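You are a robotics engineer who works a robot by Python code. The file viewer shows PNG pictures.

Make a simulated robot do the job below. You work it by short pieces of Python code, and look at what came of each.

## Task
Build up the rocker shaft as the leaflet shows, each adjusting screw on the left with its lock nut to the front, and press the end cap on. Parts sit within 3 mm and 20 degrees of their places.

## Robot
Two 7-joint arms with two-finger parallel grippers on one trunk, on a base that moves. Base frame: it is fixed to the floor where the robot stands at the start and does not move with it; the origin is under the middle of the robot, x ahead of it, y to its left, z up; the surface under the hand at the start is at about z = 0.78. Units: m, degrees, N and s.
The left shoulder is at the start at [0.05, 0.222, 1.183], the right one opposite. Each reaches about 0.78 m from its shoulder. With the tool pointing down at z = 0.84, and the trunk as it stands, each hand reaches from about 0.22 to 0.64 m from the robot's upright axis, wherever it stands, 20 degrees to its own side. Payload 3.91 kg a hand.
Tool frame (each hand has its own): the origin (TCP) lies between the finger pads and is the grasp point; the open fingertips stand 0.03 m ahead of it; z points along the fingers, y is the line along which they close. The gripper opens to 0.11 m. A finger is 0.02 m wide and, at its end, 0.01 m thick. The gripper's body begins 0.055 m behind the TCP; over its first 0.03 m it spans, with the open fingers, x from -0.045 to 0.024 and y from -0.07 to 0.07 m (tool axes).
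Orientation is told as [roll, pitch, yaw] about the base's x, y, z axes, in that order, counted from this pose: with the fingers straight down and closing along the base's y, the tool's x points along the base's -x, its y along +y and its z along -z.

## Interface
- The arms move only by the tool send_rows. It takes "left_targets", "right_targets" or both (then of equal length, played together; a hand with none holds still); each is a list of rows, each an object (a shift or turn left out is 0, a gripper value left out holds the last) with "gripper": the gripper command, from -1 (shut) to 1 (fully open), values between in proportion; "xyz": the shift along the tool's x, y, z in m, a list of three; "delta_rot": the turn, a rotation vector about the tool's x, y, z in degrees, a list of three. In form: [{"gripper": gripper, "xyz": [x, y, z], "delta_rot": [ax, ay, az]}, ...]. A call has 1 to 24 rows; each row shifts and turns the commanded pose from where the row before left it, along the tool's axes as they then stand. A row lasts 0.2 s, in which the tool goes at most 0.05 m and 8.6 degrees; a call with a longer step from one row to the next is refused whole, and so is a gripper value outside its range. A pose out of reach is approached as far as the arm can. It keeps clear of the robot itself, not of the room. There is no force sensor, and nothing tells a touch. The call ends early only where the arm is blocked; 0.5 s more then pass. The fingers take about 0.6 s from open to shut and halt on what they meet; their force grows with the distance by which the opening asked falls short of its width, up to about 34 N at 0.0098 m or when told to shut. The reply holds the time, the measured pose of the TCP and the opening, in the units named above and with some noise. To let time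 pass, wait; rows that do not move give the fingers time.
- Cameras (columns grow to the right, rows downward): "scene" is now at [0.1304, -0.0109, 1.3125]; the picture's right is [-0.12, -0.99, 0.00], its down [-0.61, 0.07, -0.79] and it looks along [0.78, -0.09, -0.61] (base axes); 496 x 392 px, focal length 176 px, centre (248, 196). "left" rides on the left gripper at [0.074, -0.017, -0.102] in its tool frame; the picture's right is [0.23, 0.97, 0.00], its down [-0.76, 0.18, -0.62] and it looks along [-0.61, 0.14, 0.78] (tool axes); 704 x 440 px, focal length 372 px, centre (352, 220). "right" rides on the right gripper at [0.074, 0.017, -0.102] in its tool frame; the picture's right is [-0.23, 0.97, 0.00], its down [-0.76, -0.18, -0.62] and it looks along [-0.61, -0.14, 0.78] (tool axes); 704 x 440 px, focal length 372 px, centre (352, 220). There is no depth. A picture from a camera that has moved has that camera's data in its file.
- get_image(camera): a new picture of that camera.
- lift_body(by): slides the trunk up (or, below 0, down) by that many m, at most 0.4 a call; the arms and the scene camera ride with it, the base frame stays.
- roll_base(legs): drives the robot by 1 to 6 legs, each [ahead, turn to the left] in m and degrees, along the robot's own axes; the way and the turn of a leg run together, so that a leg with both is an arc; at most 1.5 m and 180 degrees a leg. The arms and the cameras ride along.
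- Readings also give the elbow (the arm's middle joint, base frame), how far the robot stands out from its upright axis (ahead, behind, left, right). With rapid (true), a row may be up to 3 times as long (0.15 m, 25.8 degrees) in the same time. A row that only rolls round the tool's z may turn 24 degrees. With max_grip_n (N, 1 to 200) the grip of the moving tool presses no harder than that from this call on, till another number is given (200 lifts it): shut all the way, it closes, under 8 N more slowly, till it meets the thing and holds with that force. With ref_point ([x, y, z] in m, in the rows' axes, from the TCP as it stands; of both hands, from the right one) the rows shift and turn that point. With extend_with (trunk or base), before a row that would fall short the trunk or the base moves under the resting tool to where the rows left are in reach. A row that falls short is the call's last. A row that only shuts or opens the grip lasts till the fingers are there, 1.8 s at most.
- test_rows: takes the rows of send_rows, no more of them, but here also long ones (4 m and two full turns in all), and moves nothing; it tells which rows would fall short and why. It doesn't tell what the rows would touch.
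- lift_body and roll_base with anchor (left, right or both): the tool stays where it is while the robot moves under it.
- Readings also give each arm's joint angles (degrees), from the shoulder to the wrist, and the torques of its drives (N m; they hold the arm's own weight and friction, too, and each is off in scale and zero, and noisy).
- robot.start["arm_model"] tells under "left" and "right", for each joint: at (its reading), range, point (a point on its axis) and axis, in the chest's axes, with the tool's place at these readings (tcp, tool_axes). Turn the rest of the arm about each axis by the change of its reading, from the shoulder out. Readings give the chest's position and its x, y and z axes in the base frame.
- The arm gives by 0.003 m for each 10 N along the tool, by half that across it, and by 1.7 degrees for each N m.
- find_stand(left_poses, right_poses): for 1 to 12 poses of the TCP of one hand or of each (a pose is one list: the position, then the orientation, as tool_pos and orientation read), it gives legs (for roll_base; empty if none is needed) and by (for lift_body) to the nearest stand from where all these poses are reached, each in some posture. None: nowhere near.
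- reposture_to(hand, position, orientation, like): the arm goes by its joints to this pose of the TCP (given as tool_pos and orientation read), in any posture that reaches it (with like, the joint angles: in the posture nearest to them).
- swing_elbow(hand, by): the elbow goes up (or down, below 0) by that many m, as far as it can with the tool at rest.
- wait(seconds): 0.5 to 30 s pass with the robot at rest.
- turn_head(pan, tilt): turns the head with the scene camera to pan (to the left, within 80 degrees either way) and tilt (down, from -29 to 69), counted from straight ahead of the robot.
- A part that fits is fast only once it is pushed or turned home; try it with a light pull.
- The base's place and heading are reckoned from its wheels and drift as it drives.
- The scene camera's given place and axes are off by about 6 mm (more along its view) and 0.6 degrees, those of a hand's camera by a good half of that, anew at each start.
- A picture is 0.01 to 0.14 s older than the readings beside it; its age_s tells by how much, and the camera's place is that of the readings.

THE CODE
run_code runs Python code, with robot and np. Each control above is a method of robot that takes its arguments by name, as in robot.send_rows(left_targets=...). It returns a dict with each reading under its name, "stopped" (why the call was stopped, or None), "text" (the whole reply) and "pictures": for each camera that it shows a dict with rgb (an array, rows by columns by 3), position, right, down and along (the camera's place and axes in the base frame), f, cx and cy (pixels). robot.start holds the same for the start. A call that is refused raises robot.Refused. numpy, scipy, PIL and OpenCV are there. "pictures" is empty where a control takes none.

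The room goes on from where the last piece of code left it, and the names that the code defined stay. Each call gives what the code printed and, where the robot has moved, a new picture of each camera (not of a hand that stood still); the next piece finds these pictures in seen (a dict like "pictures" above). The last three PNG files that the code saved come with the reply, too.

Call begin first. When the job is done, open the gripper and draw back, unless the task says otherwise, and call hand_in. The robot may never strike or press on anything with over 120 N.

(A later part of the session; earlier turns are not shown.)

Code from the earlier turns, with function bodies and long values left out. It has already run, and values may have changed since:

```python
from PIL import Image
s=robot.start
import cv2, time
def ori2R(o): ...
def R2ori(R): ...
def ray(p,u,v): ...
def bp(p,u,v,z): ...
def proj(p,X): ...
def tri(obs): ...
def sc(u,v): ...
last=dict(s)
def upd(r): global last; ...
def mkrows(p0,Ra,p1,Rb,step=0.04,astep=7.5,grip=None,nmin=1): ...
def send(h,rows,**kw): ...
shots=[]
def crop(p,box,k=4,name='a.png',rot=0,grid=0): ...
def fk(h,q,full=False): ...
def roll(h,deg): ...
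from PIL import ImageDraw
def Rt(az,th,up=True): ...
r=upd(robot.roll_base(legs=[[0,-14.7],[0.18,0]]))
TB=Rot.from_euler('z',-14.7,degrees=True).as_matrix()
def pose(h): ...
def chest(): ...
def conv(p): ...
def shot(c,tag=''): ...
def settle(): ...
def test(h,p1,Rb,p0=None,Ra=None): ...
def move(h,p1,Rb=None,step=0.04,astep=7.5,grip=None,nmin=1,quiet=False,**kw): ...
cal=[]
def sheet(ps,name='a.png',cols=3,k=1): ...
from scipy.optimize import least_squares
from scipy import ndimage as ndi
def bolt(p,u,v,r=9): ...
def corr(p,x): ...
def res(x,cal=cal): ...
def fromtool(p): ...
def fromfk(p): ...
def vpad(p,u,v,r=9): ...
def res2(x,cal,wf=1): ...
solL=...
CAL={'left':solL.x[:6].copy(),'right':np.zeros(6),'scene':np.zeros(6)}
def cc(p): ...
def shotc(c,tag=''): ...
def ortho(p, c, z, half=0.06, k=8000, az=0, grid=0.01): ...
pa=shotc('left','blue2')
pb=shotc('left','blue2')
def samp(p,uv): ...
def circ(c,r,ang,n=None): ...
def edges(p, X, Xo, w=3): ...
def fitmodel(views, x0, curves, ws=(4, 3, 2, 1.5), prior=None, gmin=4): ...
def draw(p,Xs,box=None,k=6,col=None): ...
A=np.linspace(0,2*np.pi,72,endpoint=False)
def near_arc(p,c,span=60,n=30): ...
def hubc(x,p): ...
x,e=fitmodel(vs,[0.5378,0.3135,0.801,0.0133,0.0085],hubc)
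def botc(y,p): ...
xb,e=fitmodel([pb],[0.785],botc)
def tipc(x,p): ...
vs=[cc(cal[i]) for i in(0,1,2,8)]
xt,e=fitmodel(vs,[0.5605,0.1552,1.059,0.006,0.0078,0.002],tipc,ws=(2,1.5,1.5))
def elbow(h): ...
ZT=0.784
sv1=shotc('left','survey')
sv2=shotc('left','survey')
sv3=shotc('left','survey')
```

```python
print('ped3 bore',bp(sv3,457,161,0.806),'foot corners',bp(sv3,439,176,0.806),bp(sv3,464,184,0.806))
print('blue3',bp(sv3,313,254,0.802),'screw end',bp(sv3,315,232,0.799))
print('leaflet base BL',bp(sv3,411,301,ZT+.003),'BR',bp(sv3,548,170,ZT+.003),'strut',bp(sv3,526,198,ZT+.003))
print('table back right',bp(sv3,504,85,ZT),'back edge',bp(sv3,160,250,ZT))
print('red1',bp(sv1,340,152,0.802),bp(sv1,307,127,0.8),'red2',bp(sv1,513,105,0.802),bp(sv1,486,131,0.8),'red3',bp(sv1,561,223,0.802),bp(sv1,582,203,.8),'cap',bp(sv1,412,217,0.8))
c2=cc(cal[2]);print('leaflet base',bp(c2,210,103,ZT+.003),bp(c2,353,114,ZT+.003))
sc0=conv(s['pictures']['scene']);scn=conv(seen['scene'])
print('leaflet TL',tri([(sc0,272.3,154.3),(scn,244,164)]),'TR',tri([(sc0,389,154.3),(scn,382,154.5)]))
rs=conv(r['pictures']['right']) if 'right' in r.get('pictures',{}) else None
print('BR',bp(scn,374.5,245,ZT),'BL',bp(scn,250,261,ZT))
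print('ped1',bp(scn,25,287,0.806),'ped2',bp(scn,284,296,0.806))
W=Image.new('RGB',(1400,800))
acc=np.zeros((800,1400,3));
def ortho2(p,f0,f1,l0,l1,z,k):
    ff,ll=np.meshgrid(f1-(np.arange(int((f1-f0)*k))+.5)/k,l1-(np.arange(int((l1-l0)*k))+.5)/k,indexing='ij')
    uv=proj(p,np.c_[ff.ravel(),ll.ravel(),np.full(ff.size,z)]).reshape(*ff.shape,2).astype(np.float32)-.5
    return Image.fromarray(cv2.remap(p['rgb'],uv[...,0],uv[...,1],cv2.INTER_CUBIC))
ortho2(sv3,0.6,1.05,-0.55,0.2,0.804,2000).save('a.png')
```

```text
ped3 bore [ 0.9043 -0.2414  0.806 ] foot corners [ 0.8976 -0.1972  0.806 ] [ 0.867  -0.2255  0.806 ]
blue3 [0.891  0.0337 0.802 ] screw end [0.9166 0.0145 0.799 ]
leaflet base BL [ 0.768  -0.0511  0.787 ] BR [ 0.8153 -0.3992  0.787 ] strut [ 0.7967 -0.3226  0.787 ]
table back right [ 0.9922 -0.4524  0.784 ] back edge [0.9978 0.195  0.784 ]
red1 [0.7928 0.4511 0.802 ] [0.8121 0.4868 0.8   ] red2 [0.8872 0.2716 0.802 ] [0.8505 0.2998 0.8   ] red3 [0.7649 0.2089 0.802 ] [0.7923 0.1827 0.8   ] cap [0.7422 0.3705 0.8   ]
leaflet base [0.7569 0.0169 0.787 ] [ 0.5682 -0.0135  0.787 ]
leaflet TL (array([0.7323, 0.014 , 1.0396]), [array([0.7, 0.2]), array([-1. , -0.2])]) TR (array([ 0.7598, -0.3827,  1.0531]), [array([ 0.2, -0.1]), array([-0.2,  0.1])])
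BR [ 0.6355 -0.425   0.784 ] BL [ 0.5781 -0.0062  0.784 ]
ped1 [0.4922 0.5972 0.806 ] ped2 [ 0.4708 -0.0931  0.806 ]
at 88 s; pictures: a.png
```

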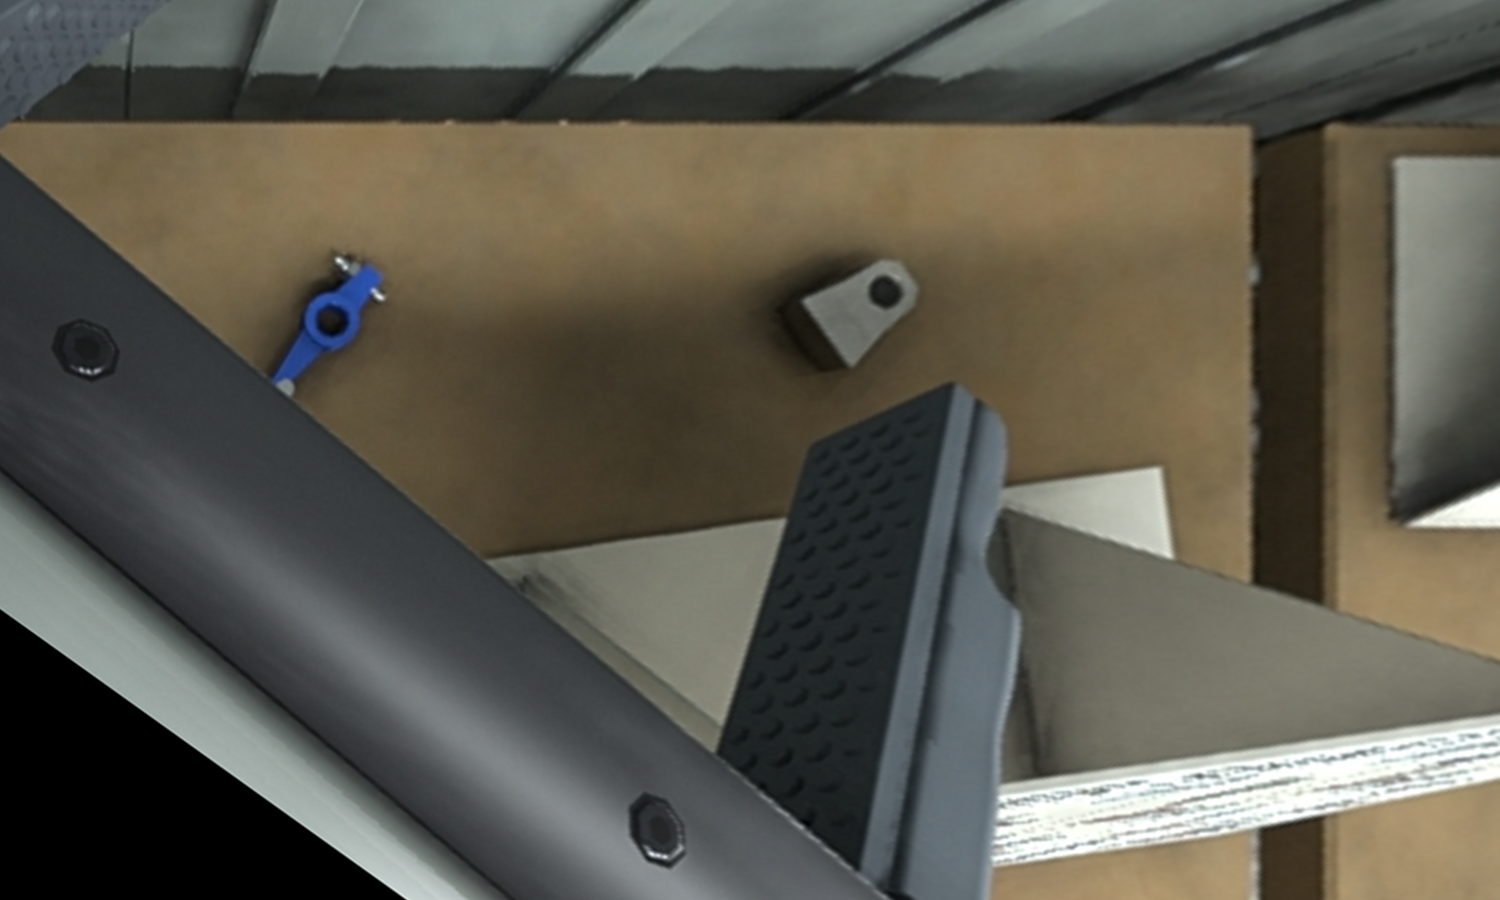

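```python
c=[cc(p) for p in cal]
print('hip disc',tri([(c[2],655,288.5),(c[3],648,200),(c[8],609,85)]))
print('knee',tri([(pb,600,228),(c[6],633,187)]))
print('thigh plate front-left corner',tri([(c[3],529,193),(c[4],548,209)]))
move('left',[0.66,0.25,1.18],Rt(-30,50))
r=upd(robot.reposture_to(hand='left',position=[float(v) for v in TB@[0.58,0.27,1.18]],orientation=[float(v) for v in R2ori(TB@Rt(-20,40))],like=[120,65,-105,120,-85,70,30]));print(last['left_joint angles'],elbow('left'))
ims=[]
for pan in(-80,80):
    upd(robot.turn_head(pan=pan,tilt=35));ims.append(crop(shot('scene'),(0,0,496,392),2,None))
sheet(ims,'a.png',2)
upd(robot.turn_head(pan=0,tilt=42))
for h in('left','right'):
    Rg=TB@Rt(-53,0)
    try:
        r=robot.find_stand(**{h+'_poses':[[*map(float,TB@[0.885,-0.215,z]),*map(float,R2ori(Rg))] for z in(0.82,0.9,1.1)]});print(h,r['text'])
    except Exception as e: print(e)
```

```text
hip disc (array([0.2421, 0.192 , 0.9045]), [array([-9.9, -1.7]), array([10.8, -4.5]), array([0.8, 5.6])])
knee (array([0.1681, 0.0983, 0.6135]), [array([ 21. , -13.4]), array([-20.6,  14.5])])
thigh plate front-left corner (array([0.8796, 0.4387, 1.6446]), [array([ 1.5, -0. ]), array([-1.3, -0.2])])
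left at [0.6587 0.2499 1.1781] err mm [-1.3 -0.1 -1.9] deg [-0.23  0.25 -0.08] open 0.11 q [-30.5, 111.4, 45.2, 116.1, -78.5, 43.8, 14.3]
[121.0, 80.2, -90.2, 128.0, -86.7, 75.5, 31.1] [0.2886 0.5104 1.2199]
left legs: [[0.0, -90.0], [0.15, 0.0]]
by: 0.0
right legs: [[0.0, -90.0], [0.15, 0.0], [0.0, 180.0]]
by: 0.0
at 102 s; pictures: scene, left, a.png
```

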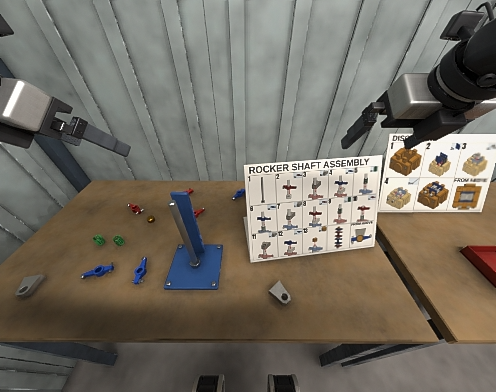

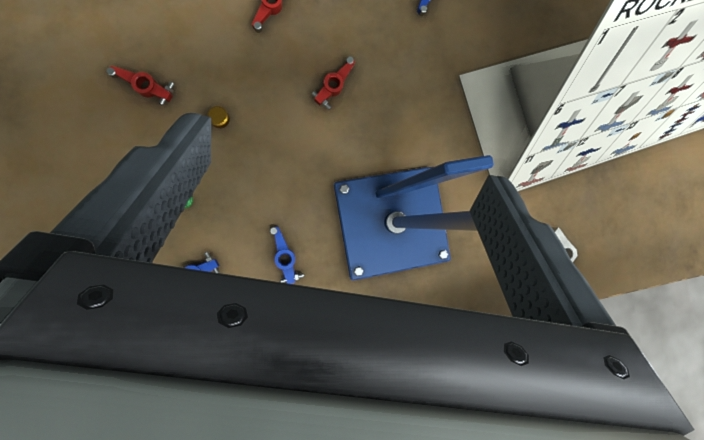

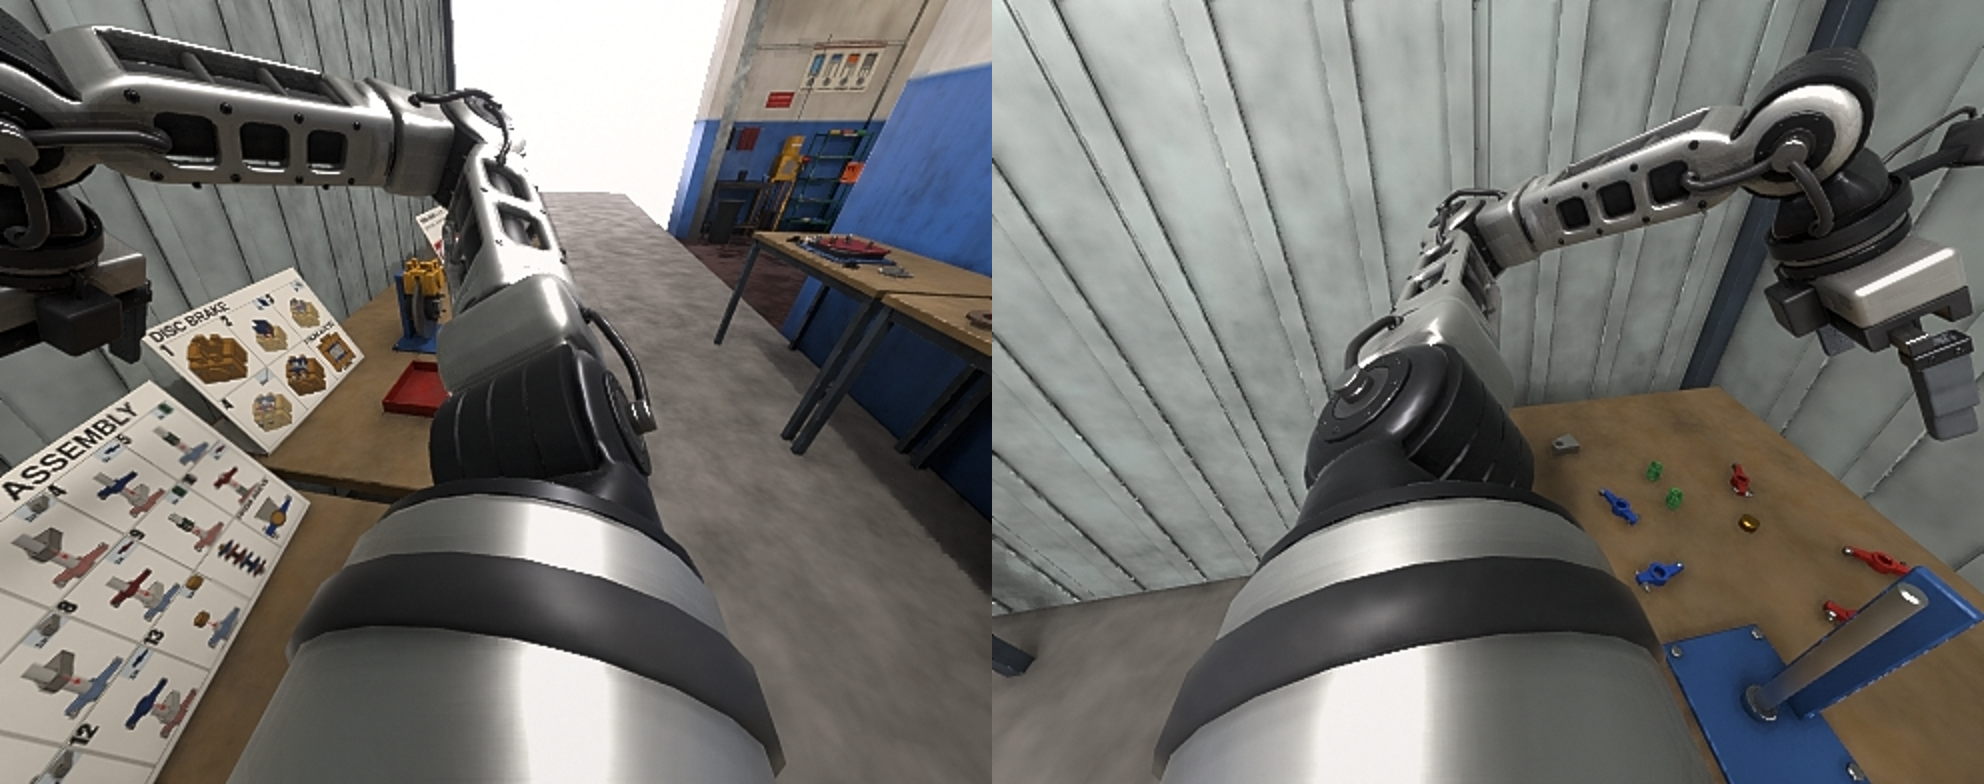

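```python
for i,p in enumerate(shots[:7]): print(i,p['cam'],p['tag'],p['position'])
ps=[p for p in shots[:7] if p['cam']=='left'][-1]
def hit(p,u,v,ax,val):
    o,d=ray(p,u,v);return o+d*(val-o[ax])/d[ax]
print('hip centre',hit(ps,223,222,0,0.0))
for p,u,v in[(c[2],655,288.5),(c[3],648,200),(c[8],609,85)]: print(hit(p,u,v,0,0.177))
print('edge',bp(c[2],478,10,ZT),bp(c[2],468,300,ZT),bp(c[9],700,25,ZT),bp(c[9],480,308,ZT))
q=dict(ps);
for k in('position','right','down','along'): q[k]=np.array(ps[k])
q2=dict(c[3]);q2['position']=c[3]['position']-[0.177,0,0]
q3=dict(c[2]);q3['position']=c[2]['position']-[0.177,0,0]
q4=dict(c[8]);q4['position']=c[8]['position']-[0.177,0,0]
print(tri([(q,223,222),(q2,648,200),(q3,655,288.5),(q4,609,85)]))
sheet([crop(c[2],(460,40,704,330),3,None,grid=20),crop(c[3],(460,0,704,290),3,None,grid=20)],'a.png',2)
```

```text
0 right leaflet [ 0.3214 -0.3015  1.0814]
1 right leaflet2 [ 0.337  -0.3793  1.0003]
2 left survey1 [0.5298 0.233  1.1365]
3 right survey2 [ 0.5436 -0.1339  1.3012]
4 scene  [ 0.0982 -0.      1.2725]
5 left  [0.4305 0.328  1.2042]
6 left  [0.3867 0.5122 1.0846]
hip centre [0.     0.205  0.8421]
[0.177  0.18   0.8587]
[0.177  0.1734 0.8307]
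[0.177  0.1706 0.8463]
edge [ 0.3845 -0.2633  0.784 ] [0.3831 0.2189 0.784 ] [ 0.3863 -0.1698  0.784 ] [0.3846 0.3203 0.784 ]
(array([-0.0414,  0.1655,  0.8103]), [array([ 4.1, -1.3]), array([12.3,  2. ]), array([-9. , -2.9]), array([1.8, 2.4])])
at 102 s; pictures: a.png
```

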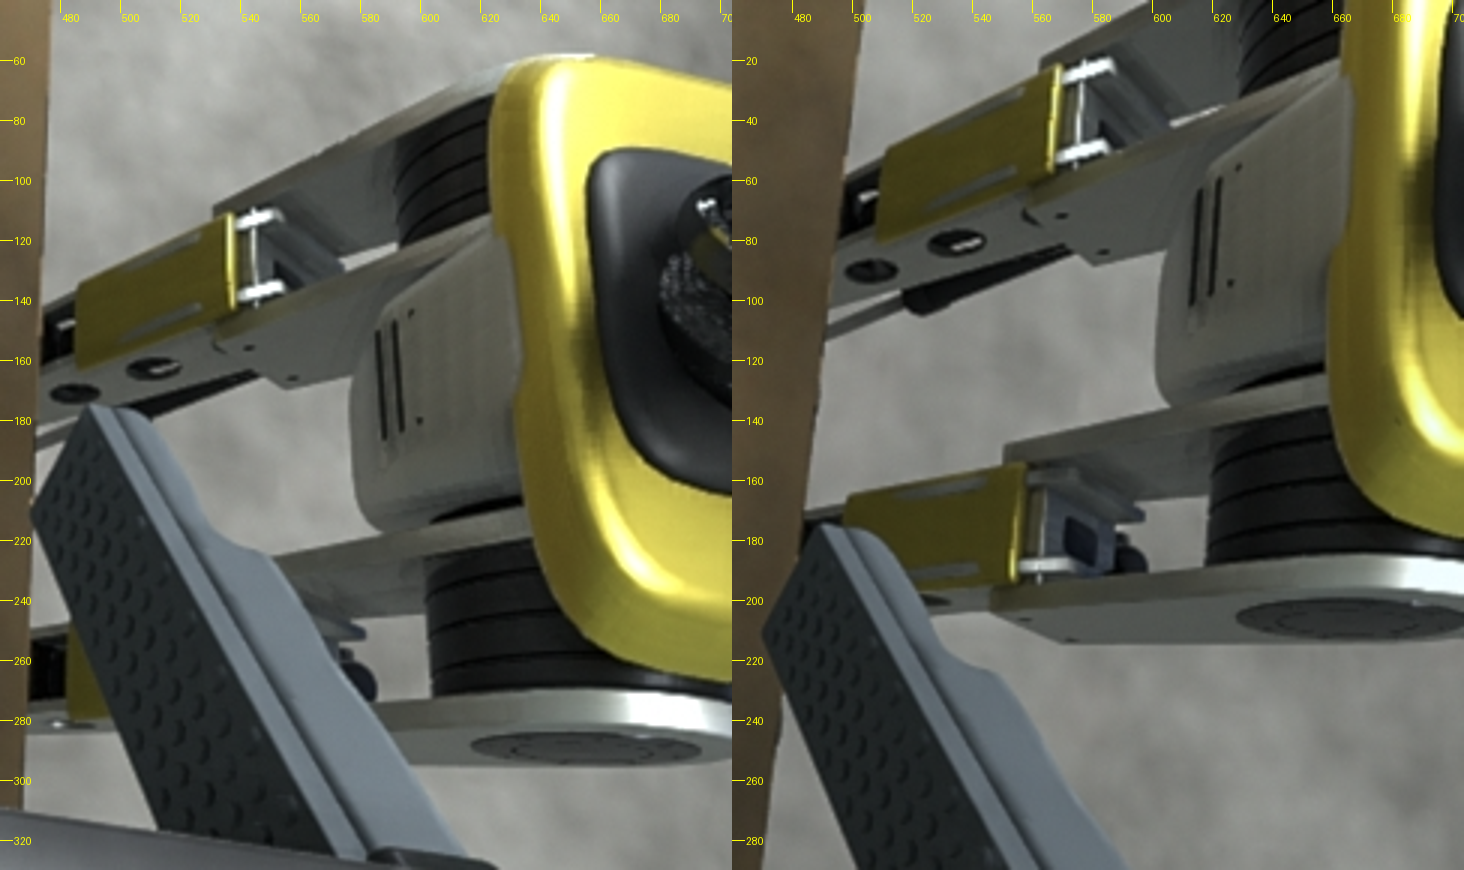

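```python
def base():
    x,y,h=last['robot x, y, heading'];p=TB.T@[x,y,0];return np.array([p[0],p[1],h+14.7])
r=upd(robot.lift_body(by=0.05));print(r['stopped'],last['trunk travel left (down, up)'],chest()[0])
r=upd(robot.roll_base(legs=[[0,-45]]));print(r['stopped'],base(),last['stands out'],pose('left')[0],elbow('left'))
upd(robot.turn_head(pan=45,tilt=50))
```

```text
None [-0.474, 0.009] [0.178  0.0002 1.2306]
stopped in leg 1: the robot was blocked (the scanner: something stands in the base's way); the commanded pose is now the measured one [  0.1763   0.0033 -17.2   ] [0.451, 0.293, 0.575, 0.547] [0.6414 0.1383 1.2304] [0.4311 0.4571 1.2728]
at 110 s; pictures: scene, right, left
```

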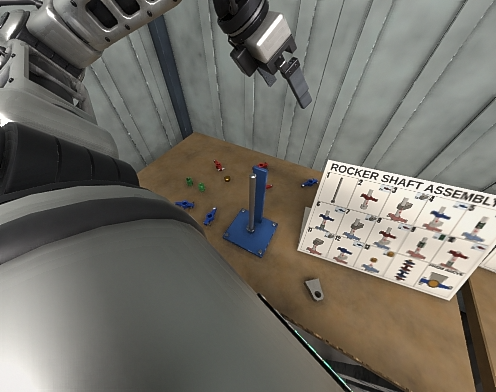

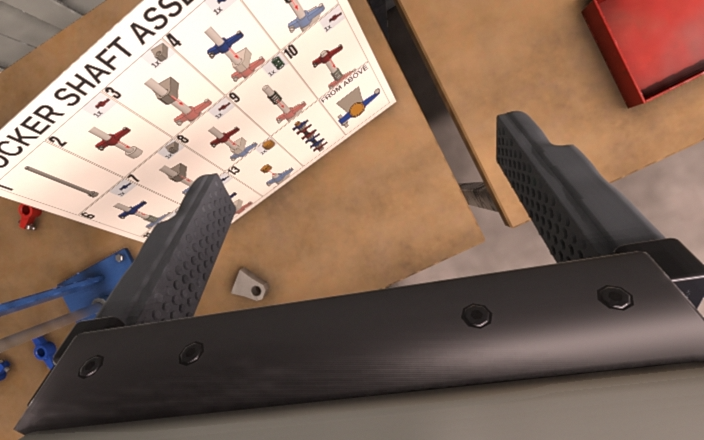

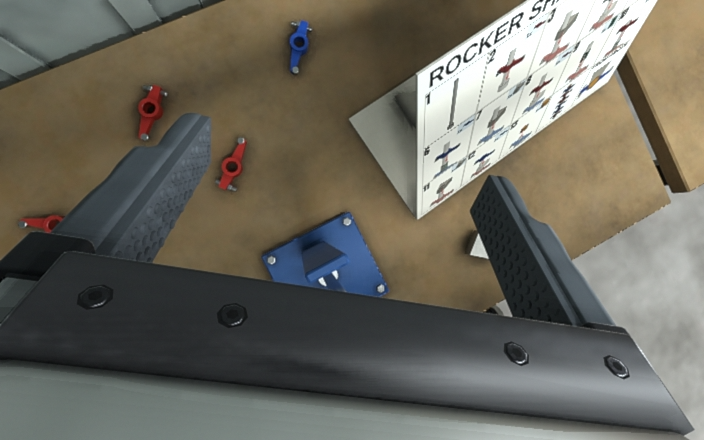

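```python
print(r['text'])
print(test('left',[0.46,0.28,1.12],Rt(-100,45)))
move('left',[0.56,0.28,1.20],Rt(-70,45))
move('left',[0.46,0.28,1.10],Rt(-100,45));settle()
p=shotc('left');print(p['position'])
crop(p,(0,0,704,330),2,'a.png')
```

```text
time_s: 108.3
left_tool_pos: [0.6555, -0.029, 1.2304]
left_orientation: [0.3, 40.0, 128.3]
left_opening: 0.11
left_joint angles: [126.0, 80.0, -95.2, 127.7, -85.9, 75.0, 30.9]
left_joint torques: [5.68, -4.16, 4.24, -2.28, -0.17, -0.56, -0.06]
left_elbow: [0.533, 0.3327, 1.2728]
right_tool_pos: [0.3985, -0.4781, 1.2281]
right_orientation: [0.1, 34.6, 148.4]
right_opening: 0.1101
right_joint angles: [147.2, 62.6, -120.9, 125.0, -87.6, 75.5, 59.0]
right_joint torques: [7.25, -5.11, 6.2, -2.84, -0.62, -0.25, 0.04]
right_elbow: [0.0399, -0.5284, 1.3548]
trunk travel left (down, up): [-0.473, 0.01]
robot x, y, heading: [0.1714, -0.0416, -31.9]
stands out: [0.451, 0.293, 0.575, 0.547]
chest position: [0.1721, -0.045, 1.2306]
chest axes: [[0.8501, -0.5266, 0.0], [0.5266, 0.8501, 0.0], [0.0, 0.0, 1.0]]
head pan, tilt: [0.0, 42.0]
stopped in leg 1: the robot was blocked (the scanner: something stands in the base's way); the commanded pose is now the measured one
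every row is in reach
left at [0.561  0.282  1.1996] err mm [ 1.   2.  -0.4] deg [-0.26 -0.17  0.07] open 0.11 q [127.6, 114.1, -91.7, 120.5, -56.0, 90.2, -34.9]
left at [0.4604 0.2774 1.1002] err mm [ 0.4 -2.6  0.2] deg [-0.21 -0.03  0.17] open 0.11 q [119.8, 130.1, -103.5, 129.2, -53.3, 98.7, -71.2]
[0.4813 0.292  1.2267]
at 113 s; pictures: scene, left, a.png
```

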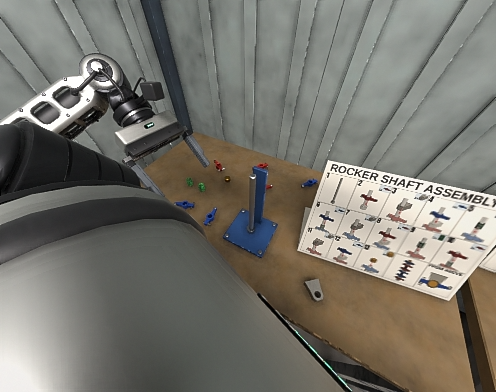

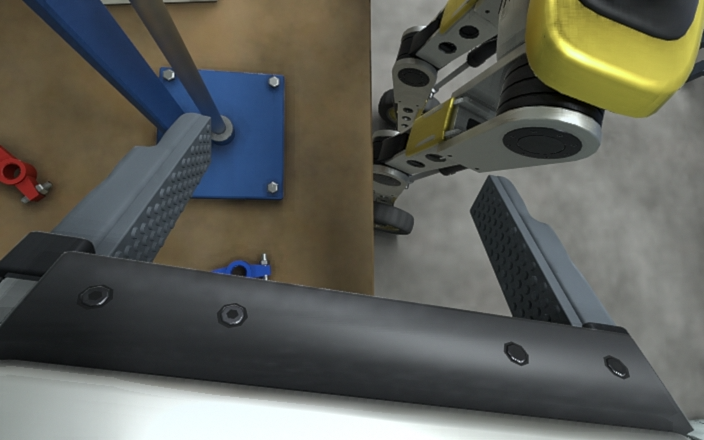

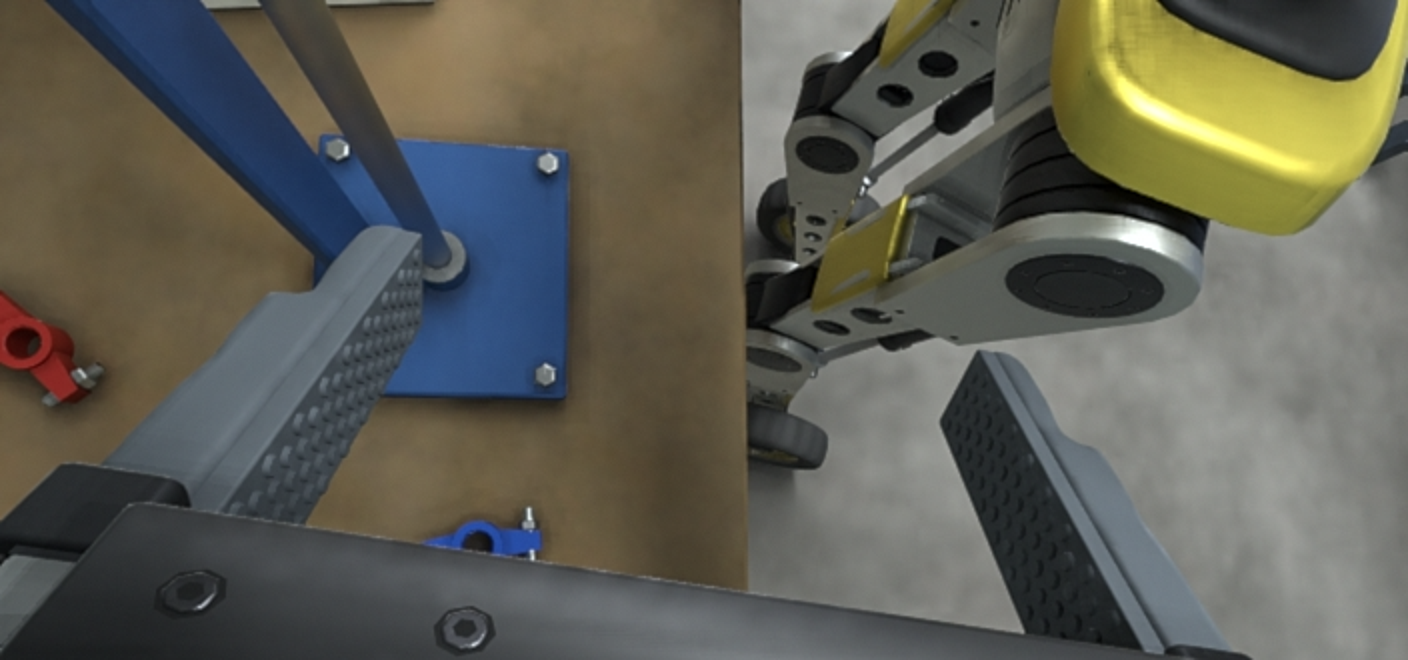

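```python
print('wall foot',bp(sc0,74,390,0),bp(sc0,128,322,0))
def rel(x,y,z):
    b=base();a=np.radians(b[2]);return np.array([b[0]+x*np.cos(a)-y*np.sin(a),b[1]+x*np.sin(a)+y*np.cos(a),z])
move('left',[0.56,0.26,1.20],Rt(-70,45))
move('left',rel(0.45,0.25,1.24),Rt(base()[2]-10,35))
def drive(legs):
    r=upd(robot.roll_base(legs=[[float(a),float(b)] for a,b in legs]));print('stopped:',r['stopped'],'base',base());return r
drive([[-0.12,0]])
drive([[0,-90-base()[2]]])
upd(robot.turn_head(pan=40,tilt=50))
print(pose('left')[0],elbow('left'),pose('right')[0],elbow('right'))
```

```text
wall foot [0.1122 0.902  0.    ] [0.4152 0.8272 0.    ]
left at [0.5594 0.2623 1.2003] err mm [-0.6  2.3  0.3] deg [-0.26  0.13  0.09] open 0.11 q [120.3, 113.4, -88.3, 123.6, -55.1, 84.7, -33.9]
left at [0.6825 0.1091 1.2429] err mm [2.4 0.1 2.9] deg [ 0.34 -0.06  0.03] open 0.11 q [117.8, 65.2, -87.5, 116.9, -90.7, 83.6, 43.0]
stopped: None base [  0.0625   0.035  -17.1   ]
stopped: None base [  0.0641   0.0362 -92.1   ]
[ 0.2949 -0.4247  1.2408] [ 0.5389 -0.1636  1.2946] [-0.2055 -0.3753  1.2292] [-0.422  -0.0903  1.3534]
at 122 s; pictures: scene, right, left
```

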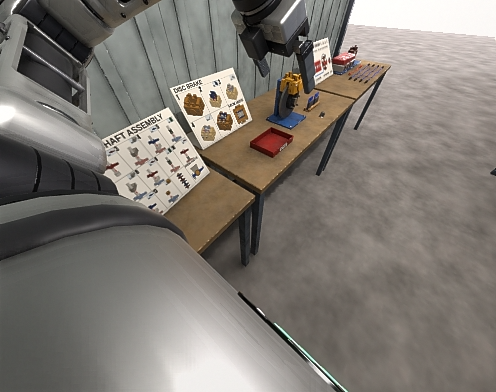

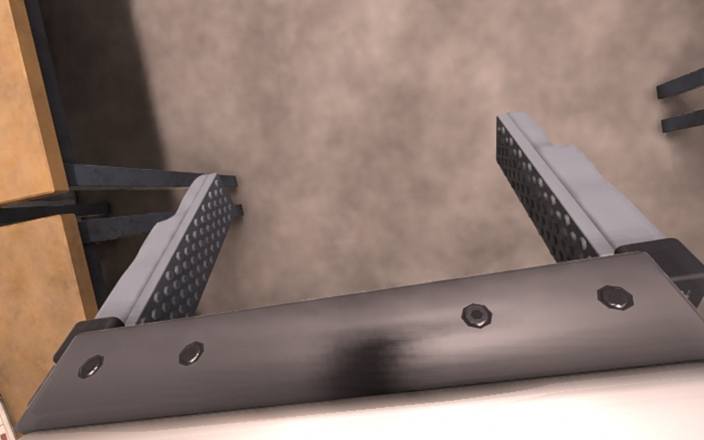

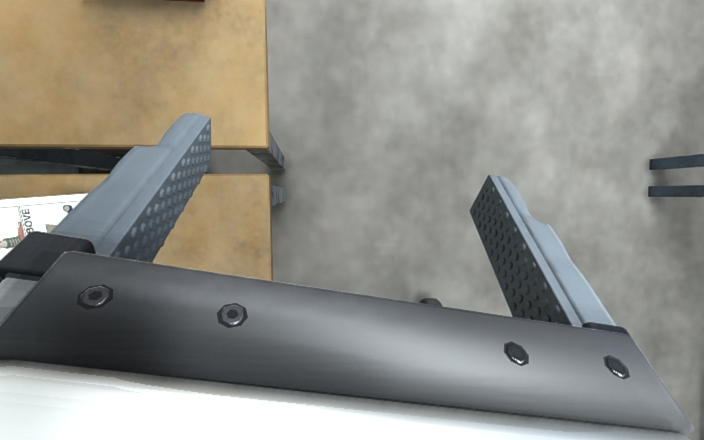

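```python
drive([[-0.32,0]])
drive([[0,-77-base()[2]]])
drive([[0.26,0]])
settle();p=shotc('left');print(p['position'])
```

```text
stopped: None base [  0.0702   0.3461 -92.3   ]
stopped: None base [  0.0749   0.3454 -77.    ]
stopped: None base [  0.1309   0.0989 -77.4   ]
[ 0.4931 -0.2876  1.3702]
at 129 s; pictures: scene, right, left
```

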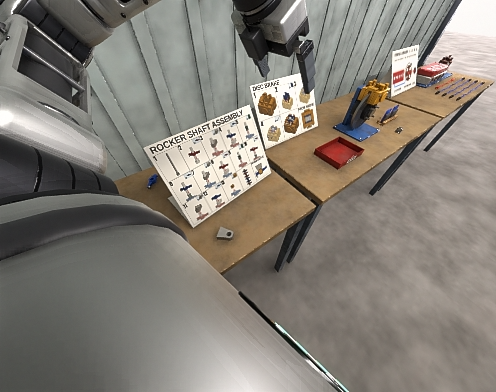

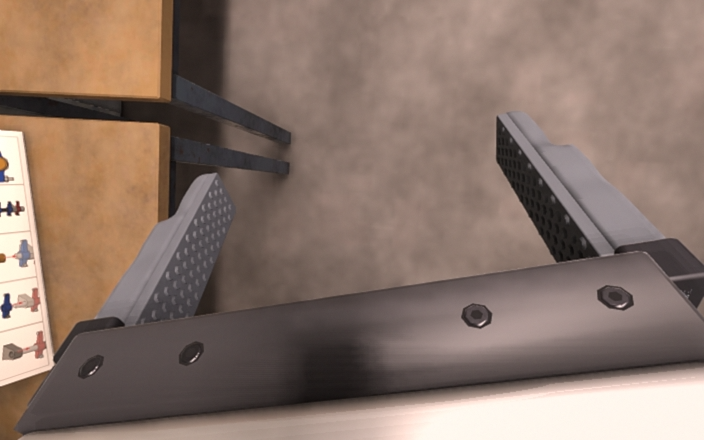

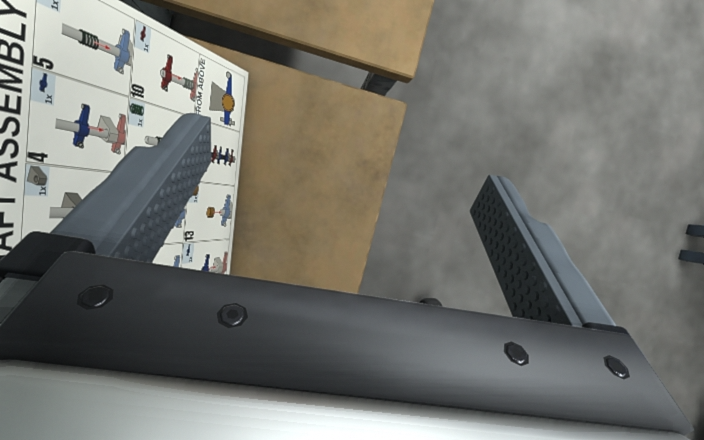

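```python
print('edge',bp(p,405,104,ZT),bp(p,360,290,ZT))
drive([[0,-83-base()[2]]])
drive([[0.20,0]])
settle();p=shotc('left');print(p['position'])
```

```text
edge [ 0.3727 -0.4604  0.784 ] [ 0.3749 -0.1546  0.784 ]
stopped: None base [  0.1285   0.095  -83.2   ]
stopped: None base [  0.1534  -0.0986 -82.7   ]
[ 0.4773 -0.5153  1.3709]
at 133 s; pictures: scene, right, left
```

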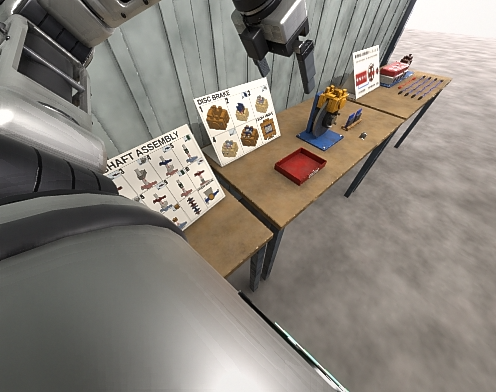

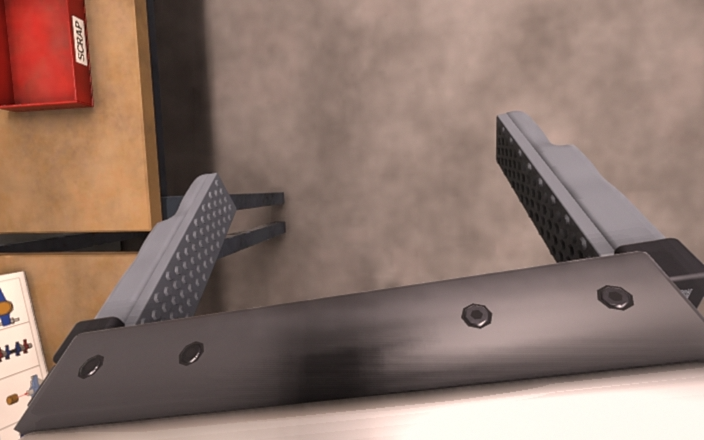

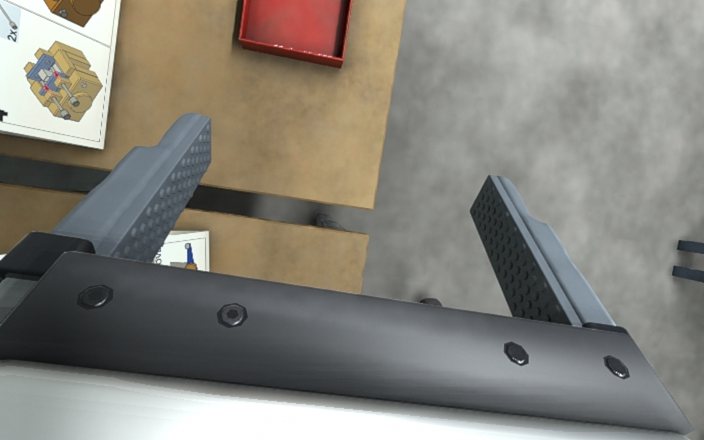

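```python
print('edge',bp(p,368,234,ZT),bp(p,360,290,ZT))
print(test('left',[0.70,-0.35,1.22],Rt(-60,25)))
move('left',[0.70,-0.35,1.22],Rt(-60,25));print(elbow('left'));settle();q1=shotc('left')
print(test('left',[0.85,-0.23,1.18],Rt(-53,20)))
move('left',[0.85,-0.23,1.18],Rt(-53,20));print(elbow('left'));settle();q2=shotc('left')
upd(robot.turn_head(pan=80,tilt=20))
sheet([q1,q2],'a.png',2)
```

```text
edge [ 0.3714 -0.4612  0.784 ] [ 0.3726 -0.3691  0.784 ]
every row is in reach
left at [ 0.6993 -0.3494  1.219 ] err mm [-0.7  0.6 -1. ] deg [ 0.  -0.   0.1] open 0.11 q [118.0, 99.7, -79.6, 111.6, -94.7, 106.2, 31.0]
[ 0.67   -0.0533  1.2176]
every row is in reach
left at [ 0.8535 -0.2275  1.1807] err mm [3.5 2.5 0.7] deg [ 0.1   0.2  -0.23] open 0.11 q [105.9, 111.9, -72.0, 85.6, -99.5, 102.0, -0.3]
[0.6497 0.007  1.2094]
at 139 s; pictures: scene, left, a.png
```

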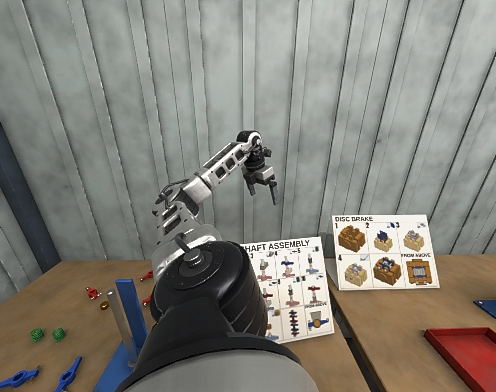

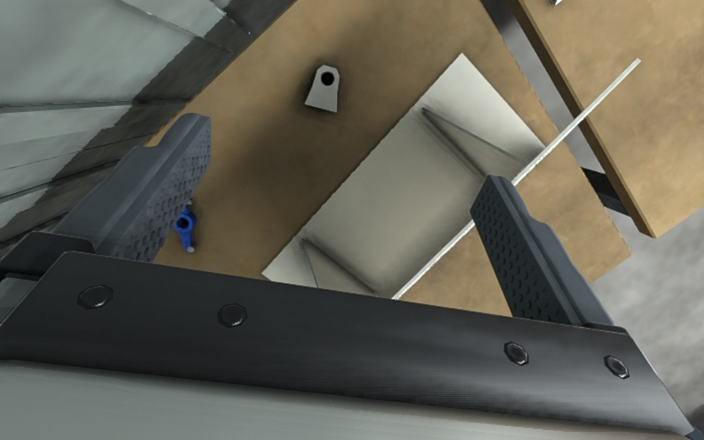

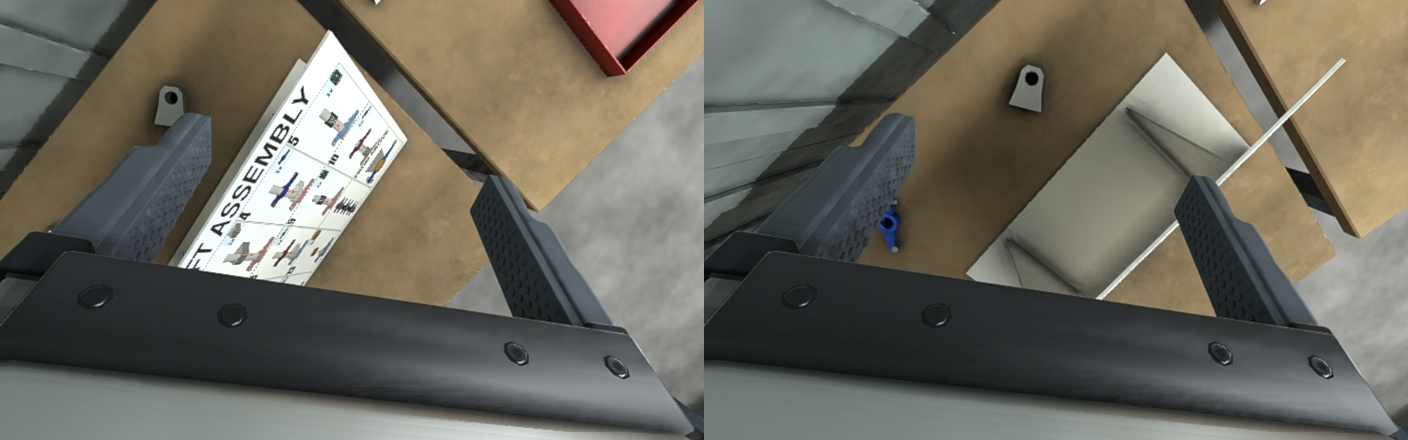

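```python
TR,e=tri([(q1,329,30.5),(q2,638,59)]);print('TR',TR,e)
TM=bp(q2,393,298,TR[2]);print('TM',TM)
X,e=tri([(q1,172,98),(q2,327.5,78)]);print('ped bore',X,e)
print(bp(q2,327.5,78,0.807),bp(q2,305,104,0.807),bp(q2,337,111,0.807))
print('base back',bp(q2,463,53,ZT+.003),bp(q2,262,274,ZT+.003),'blue3',bp(q2,184,223,0.802),bp(q2,190,249,0.8))
print('table back',bp(q2,297,0,ZT),bp(q2,150,143,ZT))
def armpts(h,q=None):
    c,C=chest();q=last[h+'_joint angles'] if q is None else q
    p_,R_,pts,axs=fk(h,q,True);return c+pts@C.T,c+C@p_,C@R_
def segdist(a,b,c,d,n=60):
    t=np.linspace(0,1,n)[:,None];P1=a+t*(b-a);P2=c+np.linspace(0,1,200)[:,None]*(d-c)
    return np.min(np.linalg.norm(P1[:,None]-P2[None],axis=2))
u=(TM-TR)/np.linalg.norm(TM-TR);TL=TR+u*0.42;print('TL',TL)
pts,tp,_=armpts('left');print(pts,tp,elbow('left'))
S=pts[1];L1=np.linalg.norm(pts[3]-pts[1]);L2=np.linalg.norm(pts[5]-pts[3]);print(L1,L2)
def elbows(S,Wp):
    d=Wp-S;D=np.linalg.norm(d);u=d/D;a=(L1**2-L2**2+D**2)/(2*D);r=np.sqrt(max(L1**2-a*a,0))
    e1=np.array([0,0,1.])-u*u[2];e1/=np.linalg.norm(e1);e2=np.cross(e1,u)
    return D,[S+a*u+r*(np.cos(t)*e1+np.sin(t)*e2) for t in np.radians([0,20,40,60])]
Wp=np.array([0.878,-0.225,0.82+0.19]);D,Es=elbows(S,Wp);print(D)
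for E in Es: print(E,segdist(E,Wp,TL,TR))
ortho(q2,(0.88,-0.23),0.807,0.06,6000).save('a.png')
```

```text
TR [ 0.7648 -0.4223  1.0448] [array([ 0. , -0.6]), array([-0.3,  0.6])]
TM [ 0.7371 -0.1846  1.0448]
ped bore [ 0.8967 -0.2626  0.7983] [array([-0. , -0.8]), array([-0.2,  0.9])]
[ 0.8972 -0.2632  0.807 ] [ 0.8931 -0.221   0.807 ] [ 0.86   -0.2458  0.807 ]
base back [ 0.8047 -0.4172  0.787 ] [ 0.7566 -0.0011  0.787 ] blue3 [0.8884 0.0129 0.802 ] [0.857  0.0379 0.8   ]
table back [ 0.9876 -0.2957  0.784 ] [ 0.9922 -0.0315  0.784 ]
TL [ 0.7161 -0.0051  1.0448]
[[ 0.3165 -0.126   1.2288]
 [ 0.3804 -0.118   1.2288]
 [ 0.4586 -0.0759  1.2197]
 [ 0.65    0.0079  1.2092]
 [ 0.7138 -0.0442  1.2552]
 [ 0.8133 -0.1771  1.3591]
 [ 0.8246 -0.1922  1.3074]] [ 0.8524 -0.2291  1.1806] [0.6497 0.007  1.2094]
0.29825603333166134 0.2886922850168453
0.5540358405648729
[ 0.6711 -0.1805  1.2064] 0.06990676871000784
[ 0.6758 -0.1476  1.201 ] 0.07082901837763482
[ 0.6755 -0.1178  1.1856] 0.06668059830100356
[ 0.6701 -0.0945  1.1619] 0.056856673418663954
at 139 s; pictures: a.png
```

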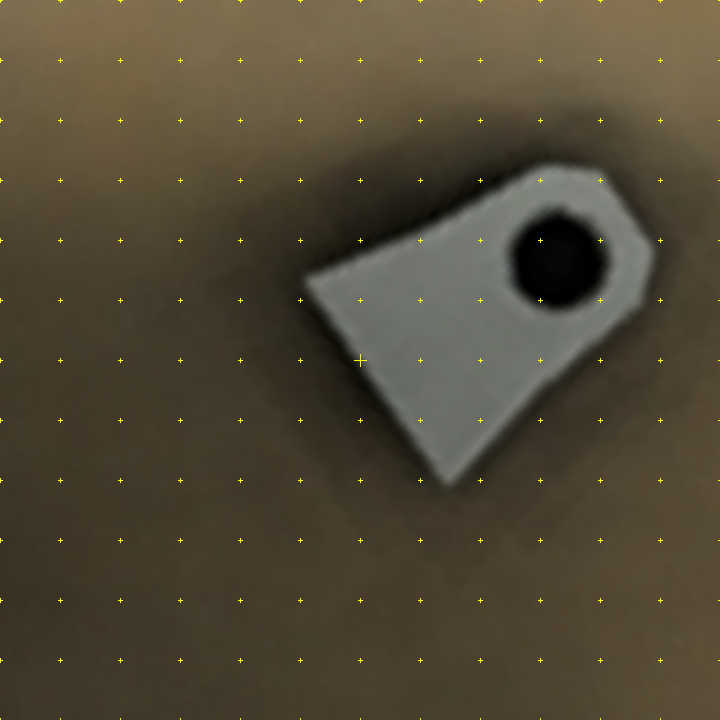

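```python
def G(w): return float(np.clip(w/0.055-1,-1,1))
def clr():
    pts,tp,_=armpts('left');return round(segdist(pts[3],pts[5],TL,TR),3),round(segdist(pts[1],pts[3],TL,TR),3)
tg=np.array([0.8855,-0.2465]);Rg=Rt(-56,0)
print(test('left',[*tg,1.13],Rg))
move('left',[0.87,-0.235,1.12],Rt(-56,8),grip=G(0.075));print(elbow('left'),clr())
print(test('left',[*tg,0.823],Rg,))
move('left',[*tg,1.02],Rg,step=0.03);print(elbow('left'),clr())
move('left',[*tg,0.94],Rg,step=0.03);print(elbow('left'),clr())
settle();q3=shotc('left')
```

```text
every row is in reach
left at [ 0.8681 -0.2333  1.1224] err mm [-1.9  1.7  2.4] deg [0.14 0.33 0.07] open 0.0751 q [99.8, 106.0, -79.2, 74.0, -97.4, 101.0, -6.4]
[ 0.6585 -0.0199  1.224 ] (np.float64(0.185), np.float64(0.185))
every row is in reach
left at [ 0.8859 -0.2472  1.0204] err mm [ 0.4 -0.7  0.4] deg [-0.03 -0.14  0.1 ] open 0.0751 q [91.6, 99.0, -95.2, 62.3, -88.6, 86.4, -9.7]
[ 0.6726 -0.0523  1.226 ] (np.float64(0.177), np.float64(0.188))
left at [ 0.886  -0.2493  0.9388] err mm [ 0.5 -2.8 -1.2] deg [-0.05 -0.28  0.1 ] open 0.0751 q [83.6, 94.6, -107.8, 58.0, -76.3, 69.7, -12.1]
[ 0.6729 -0.076   1.2238] (np.float64(0.138), np.float64(0.185))
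at 142 s; pictures: scene, left
```

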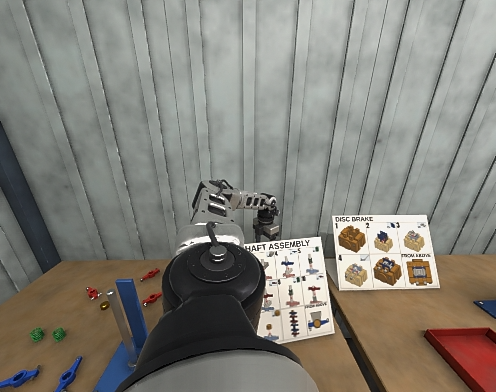

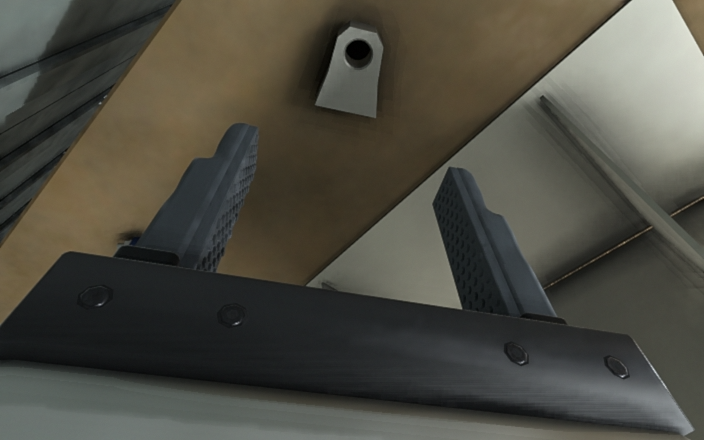

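```python
def polypts(V,n=10,trim=0.12):
    out=[]
    V=np.array(V);c=V.mean(0)
    for a,b in zip(V,np.roll(V,-1,0)):
        t=np.linspace(trim,1-trim,n)[:,None];X=a+t*(b-a);m=(a+b)/2-c;e=(b-a)/np.linalg.norm(b-a);m=m-e*(m@e);m/=np.linalg.norm(m)
        out.append((X,X+0.001*m))
    return out
PED=[0.036,0.021,0.013,0.016,-0.008,0.0138,-0.0145,0.008]
def pedV(x,sh=None):
    sh=PED if sh is None else sh
    a=np.radians(x[3]*1000);e1=np.array([np.cos(a),np.sin(a),0]);e2=np.array([-np.sin(a),np.cos(a),0])
    V=[(sh[0],sh[1]),(sh[2],sh[3]),(sh[4],sh[5]),(sh[6],sh[7])];V=V+[(a_,-b_) for a_,b_ in V[::-1]]
    return [np.array(x[:3])+a_*e1+b_*e2 for a_,b_ in V]
def pedc(x,p): return polypts(pedV(x,x[4:12] if len(x)>4 else None))+[(circ(x[:3],x[12] if len(x)>4 else 0.0087,A),circ(x[:3],0.02,A))]
move('left',[*tg,0.88],Rg,step=0.02);print(elbow('left'),clr())
settle();q4=shotc('left')
x0=[*bp(q3,358,53,0.807),0.124]
xp,e=fitmodel([q2,q3,q4],x0+PED+[0.0087],pedc,ws=(5,4,3,2),prior=lambda y:(y[4:12]-PED)*300);print(xp,e)
sheet([draw(p,[c_[0] for c_ in pedc(xp,p)]) for p in (q3,q4)],'a.png',2)
```

```text
left at [ 0.8858 -0.2448  0.88  ] err mm [ 0.3  1.7 -0. ] deg [-0.14  0.03  0.1 ] open 0.0751 q [74.5, 88.0, -116.5, 51.0, -60.7, 58.4, -18.4]
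[ 0.6784 -0.1059  1.2146] (np.float64(0.105), np.float64(0.175))
[ 0.8966 -0.2636  0.7993  0.1238  0.0376  0.0218  0.0131  0.0162 -0.0068  0.0142 -0.014   0.0082  0.0082] 0.17040735436105117
at 144 s; pictures: scene, left, a.png
```

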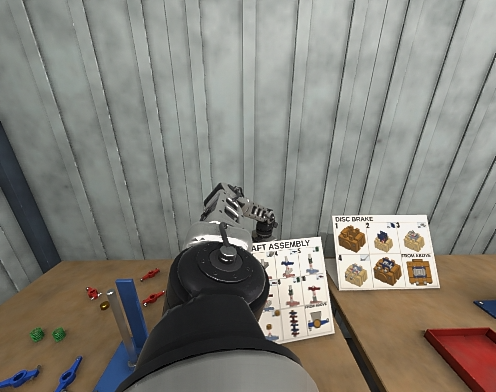

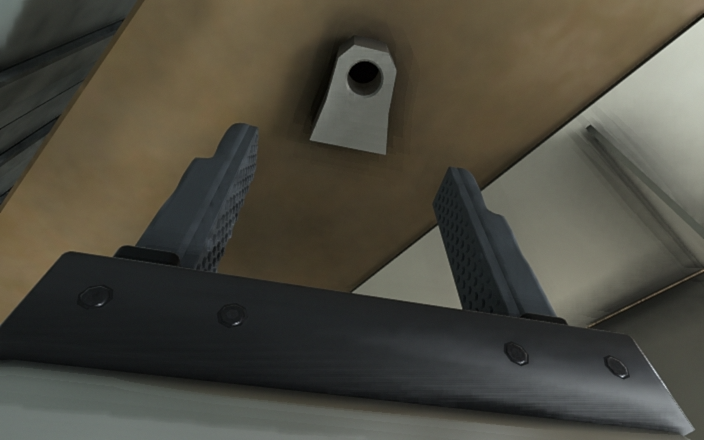

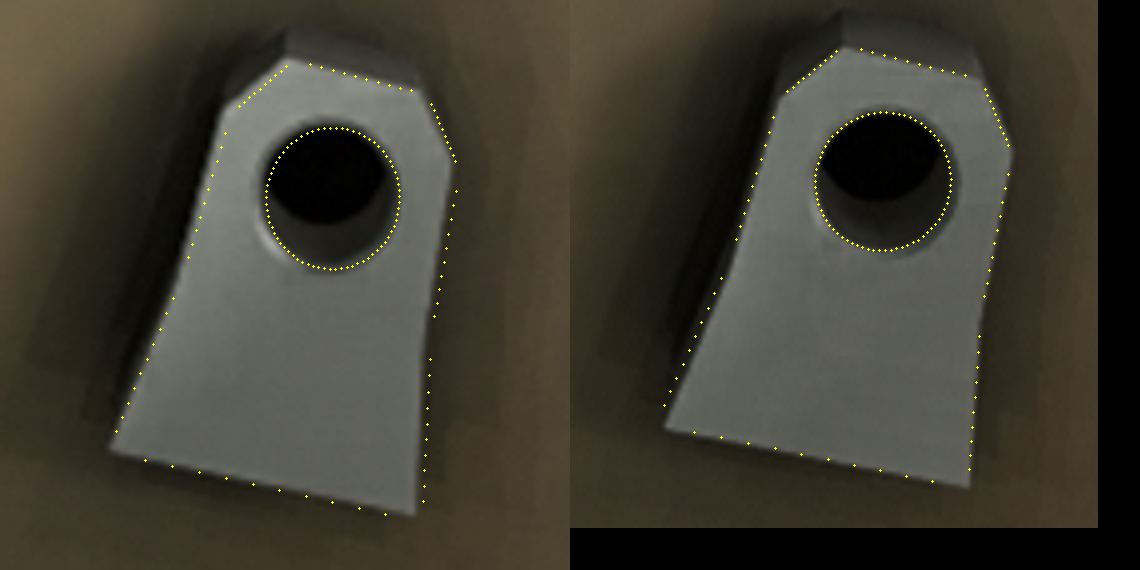

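```python
vs=[c[1],c[2],c[7]]
X,e=tri([(c[1],415,75),(c[2],429,73.5),(c[7],534,103.5)]);print(X,e)
x2,e=fitmodel(vs,[*X,0.042]+list(xp[4:]),pedc,ws=(4,3,2),prior=lambda y:(y[4:12]-xp[4:12])*300);print(x2,e)
sheet([draw(p,[c_[0] for c_ in pedc(x2,p)]+[c_[0] for c_ in polypts(pedV([x2[0],x2[1],ZT,x2[3]],x2[4:12]))],col=['yellow']*9+['red']*8) for p in vs],'a.png',3)
```

```text
[ 0.4669 -0.0998  0.8009] [array([ 0.7, -0.1]), array([-0.1, -0.2]), array([-0.7,  0.1])]
[ 0.4684 -0.0963  0.8045  0.04    0.0373  0.0213  0.0133  0.0161 -0.0067  0.0143 -0.0141  0.0084  0.0084] 0.2112854207463009
at 144 s; pictures: a.png
```

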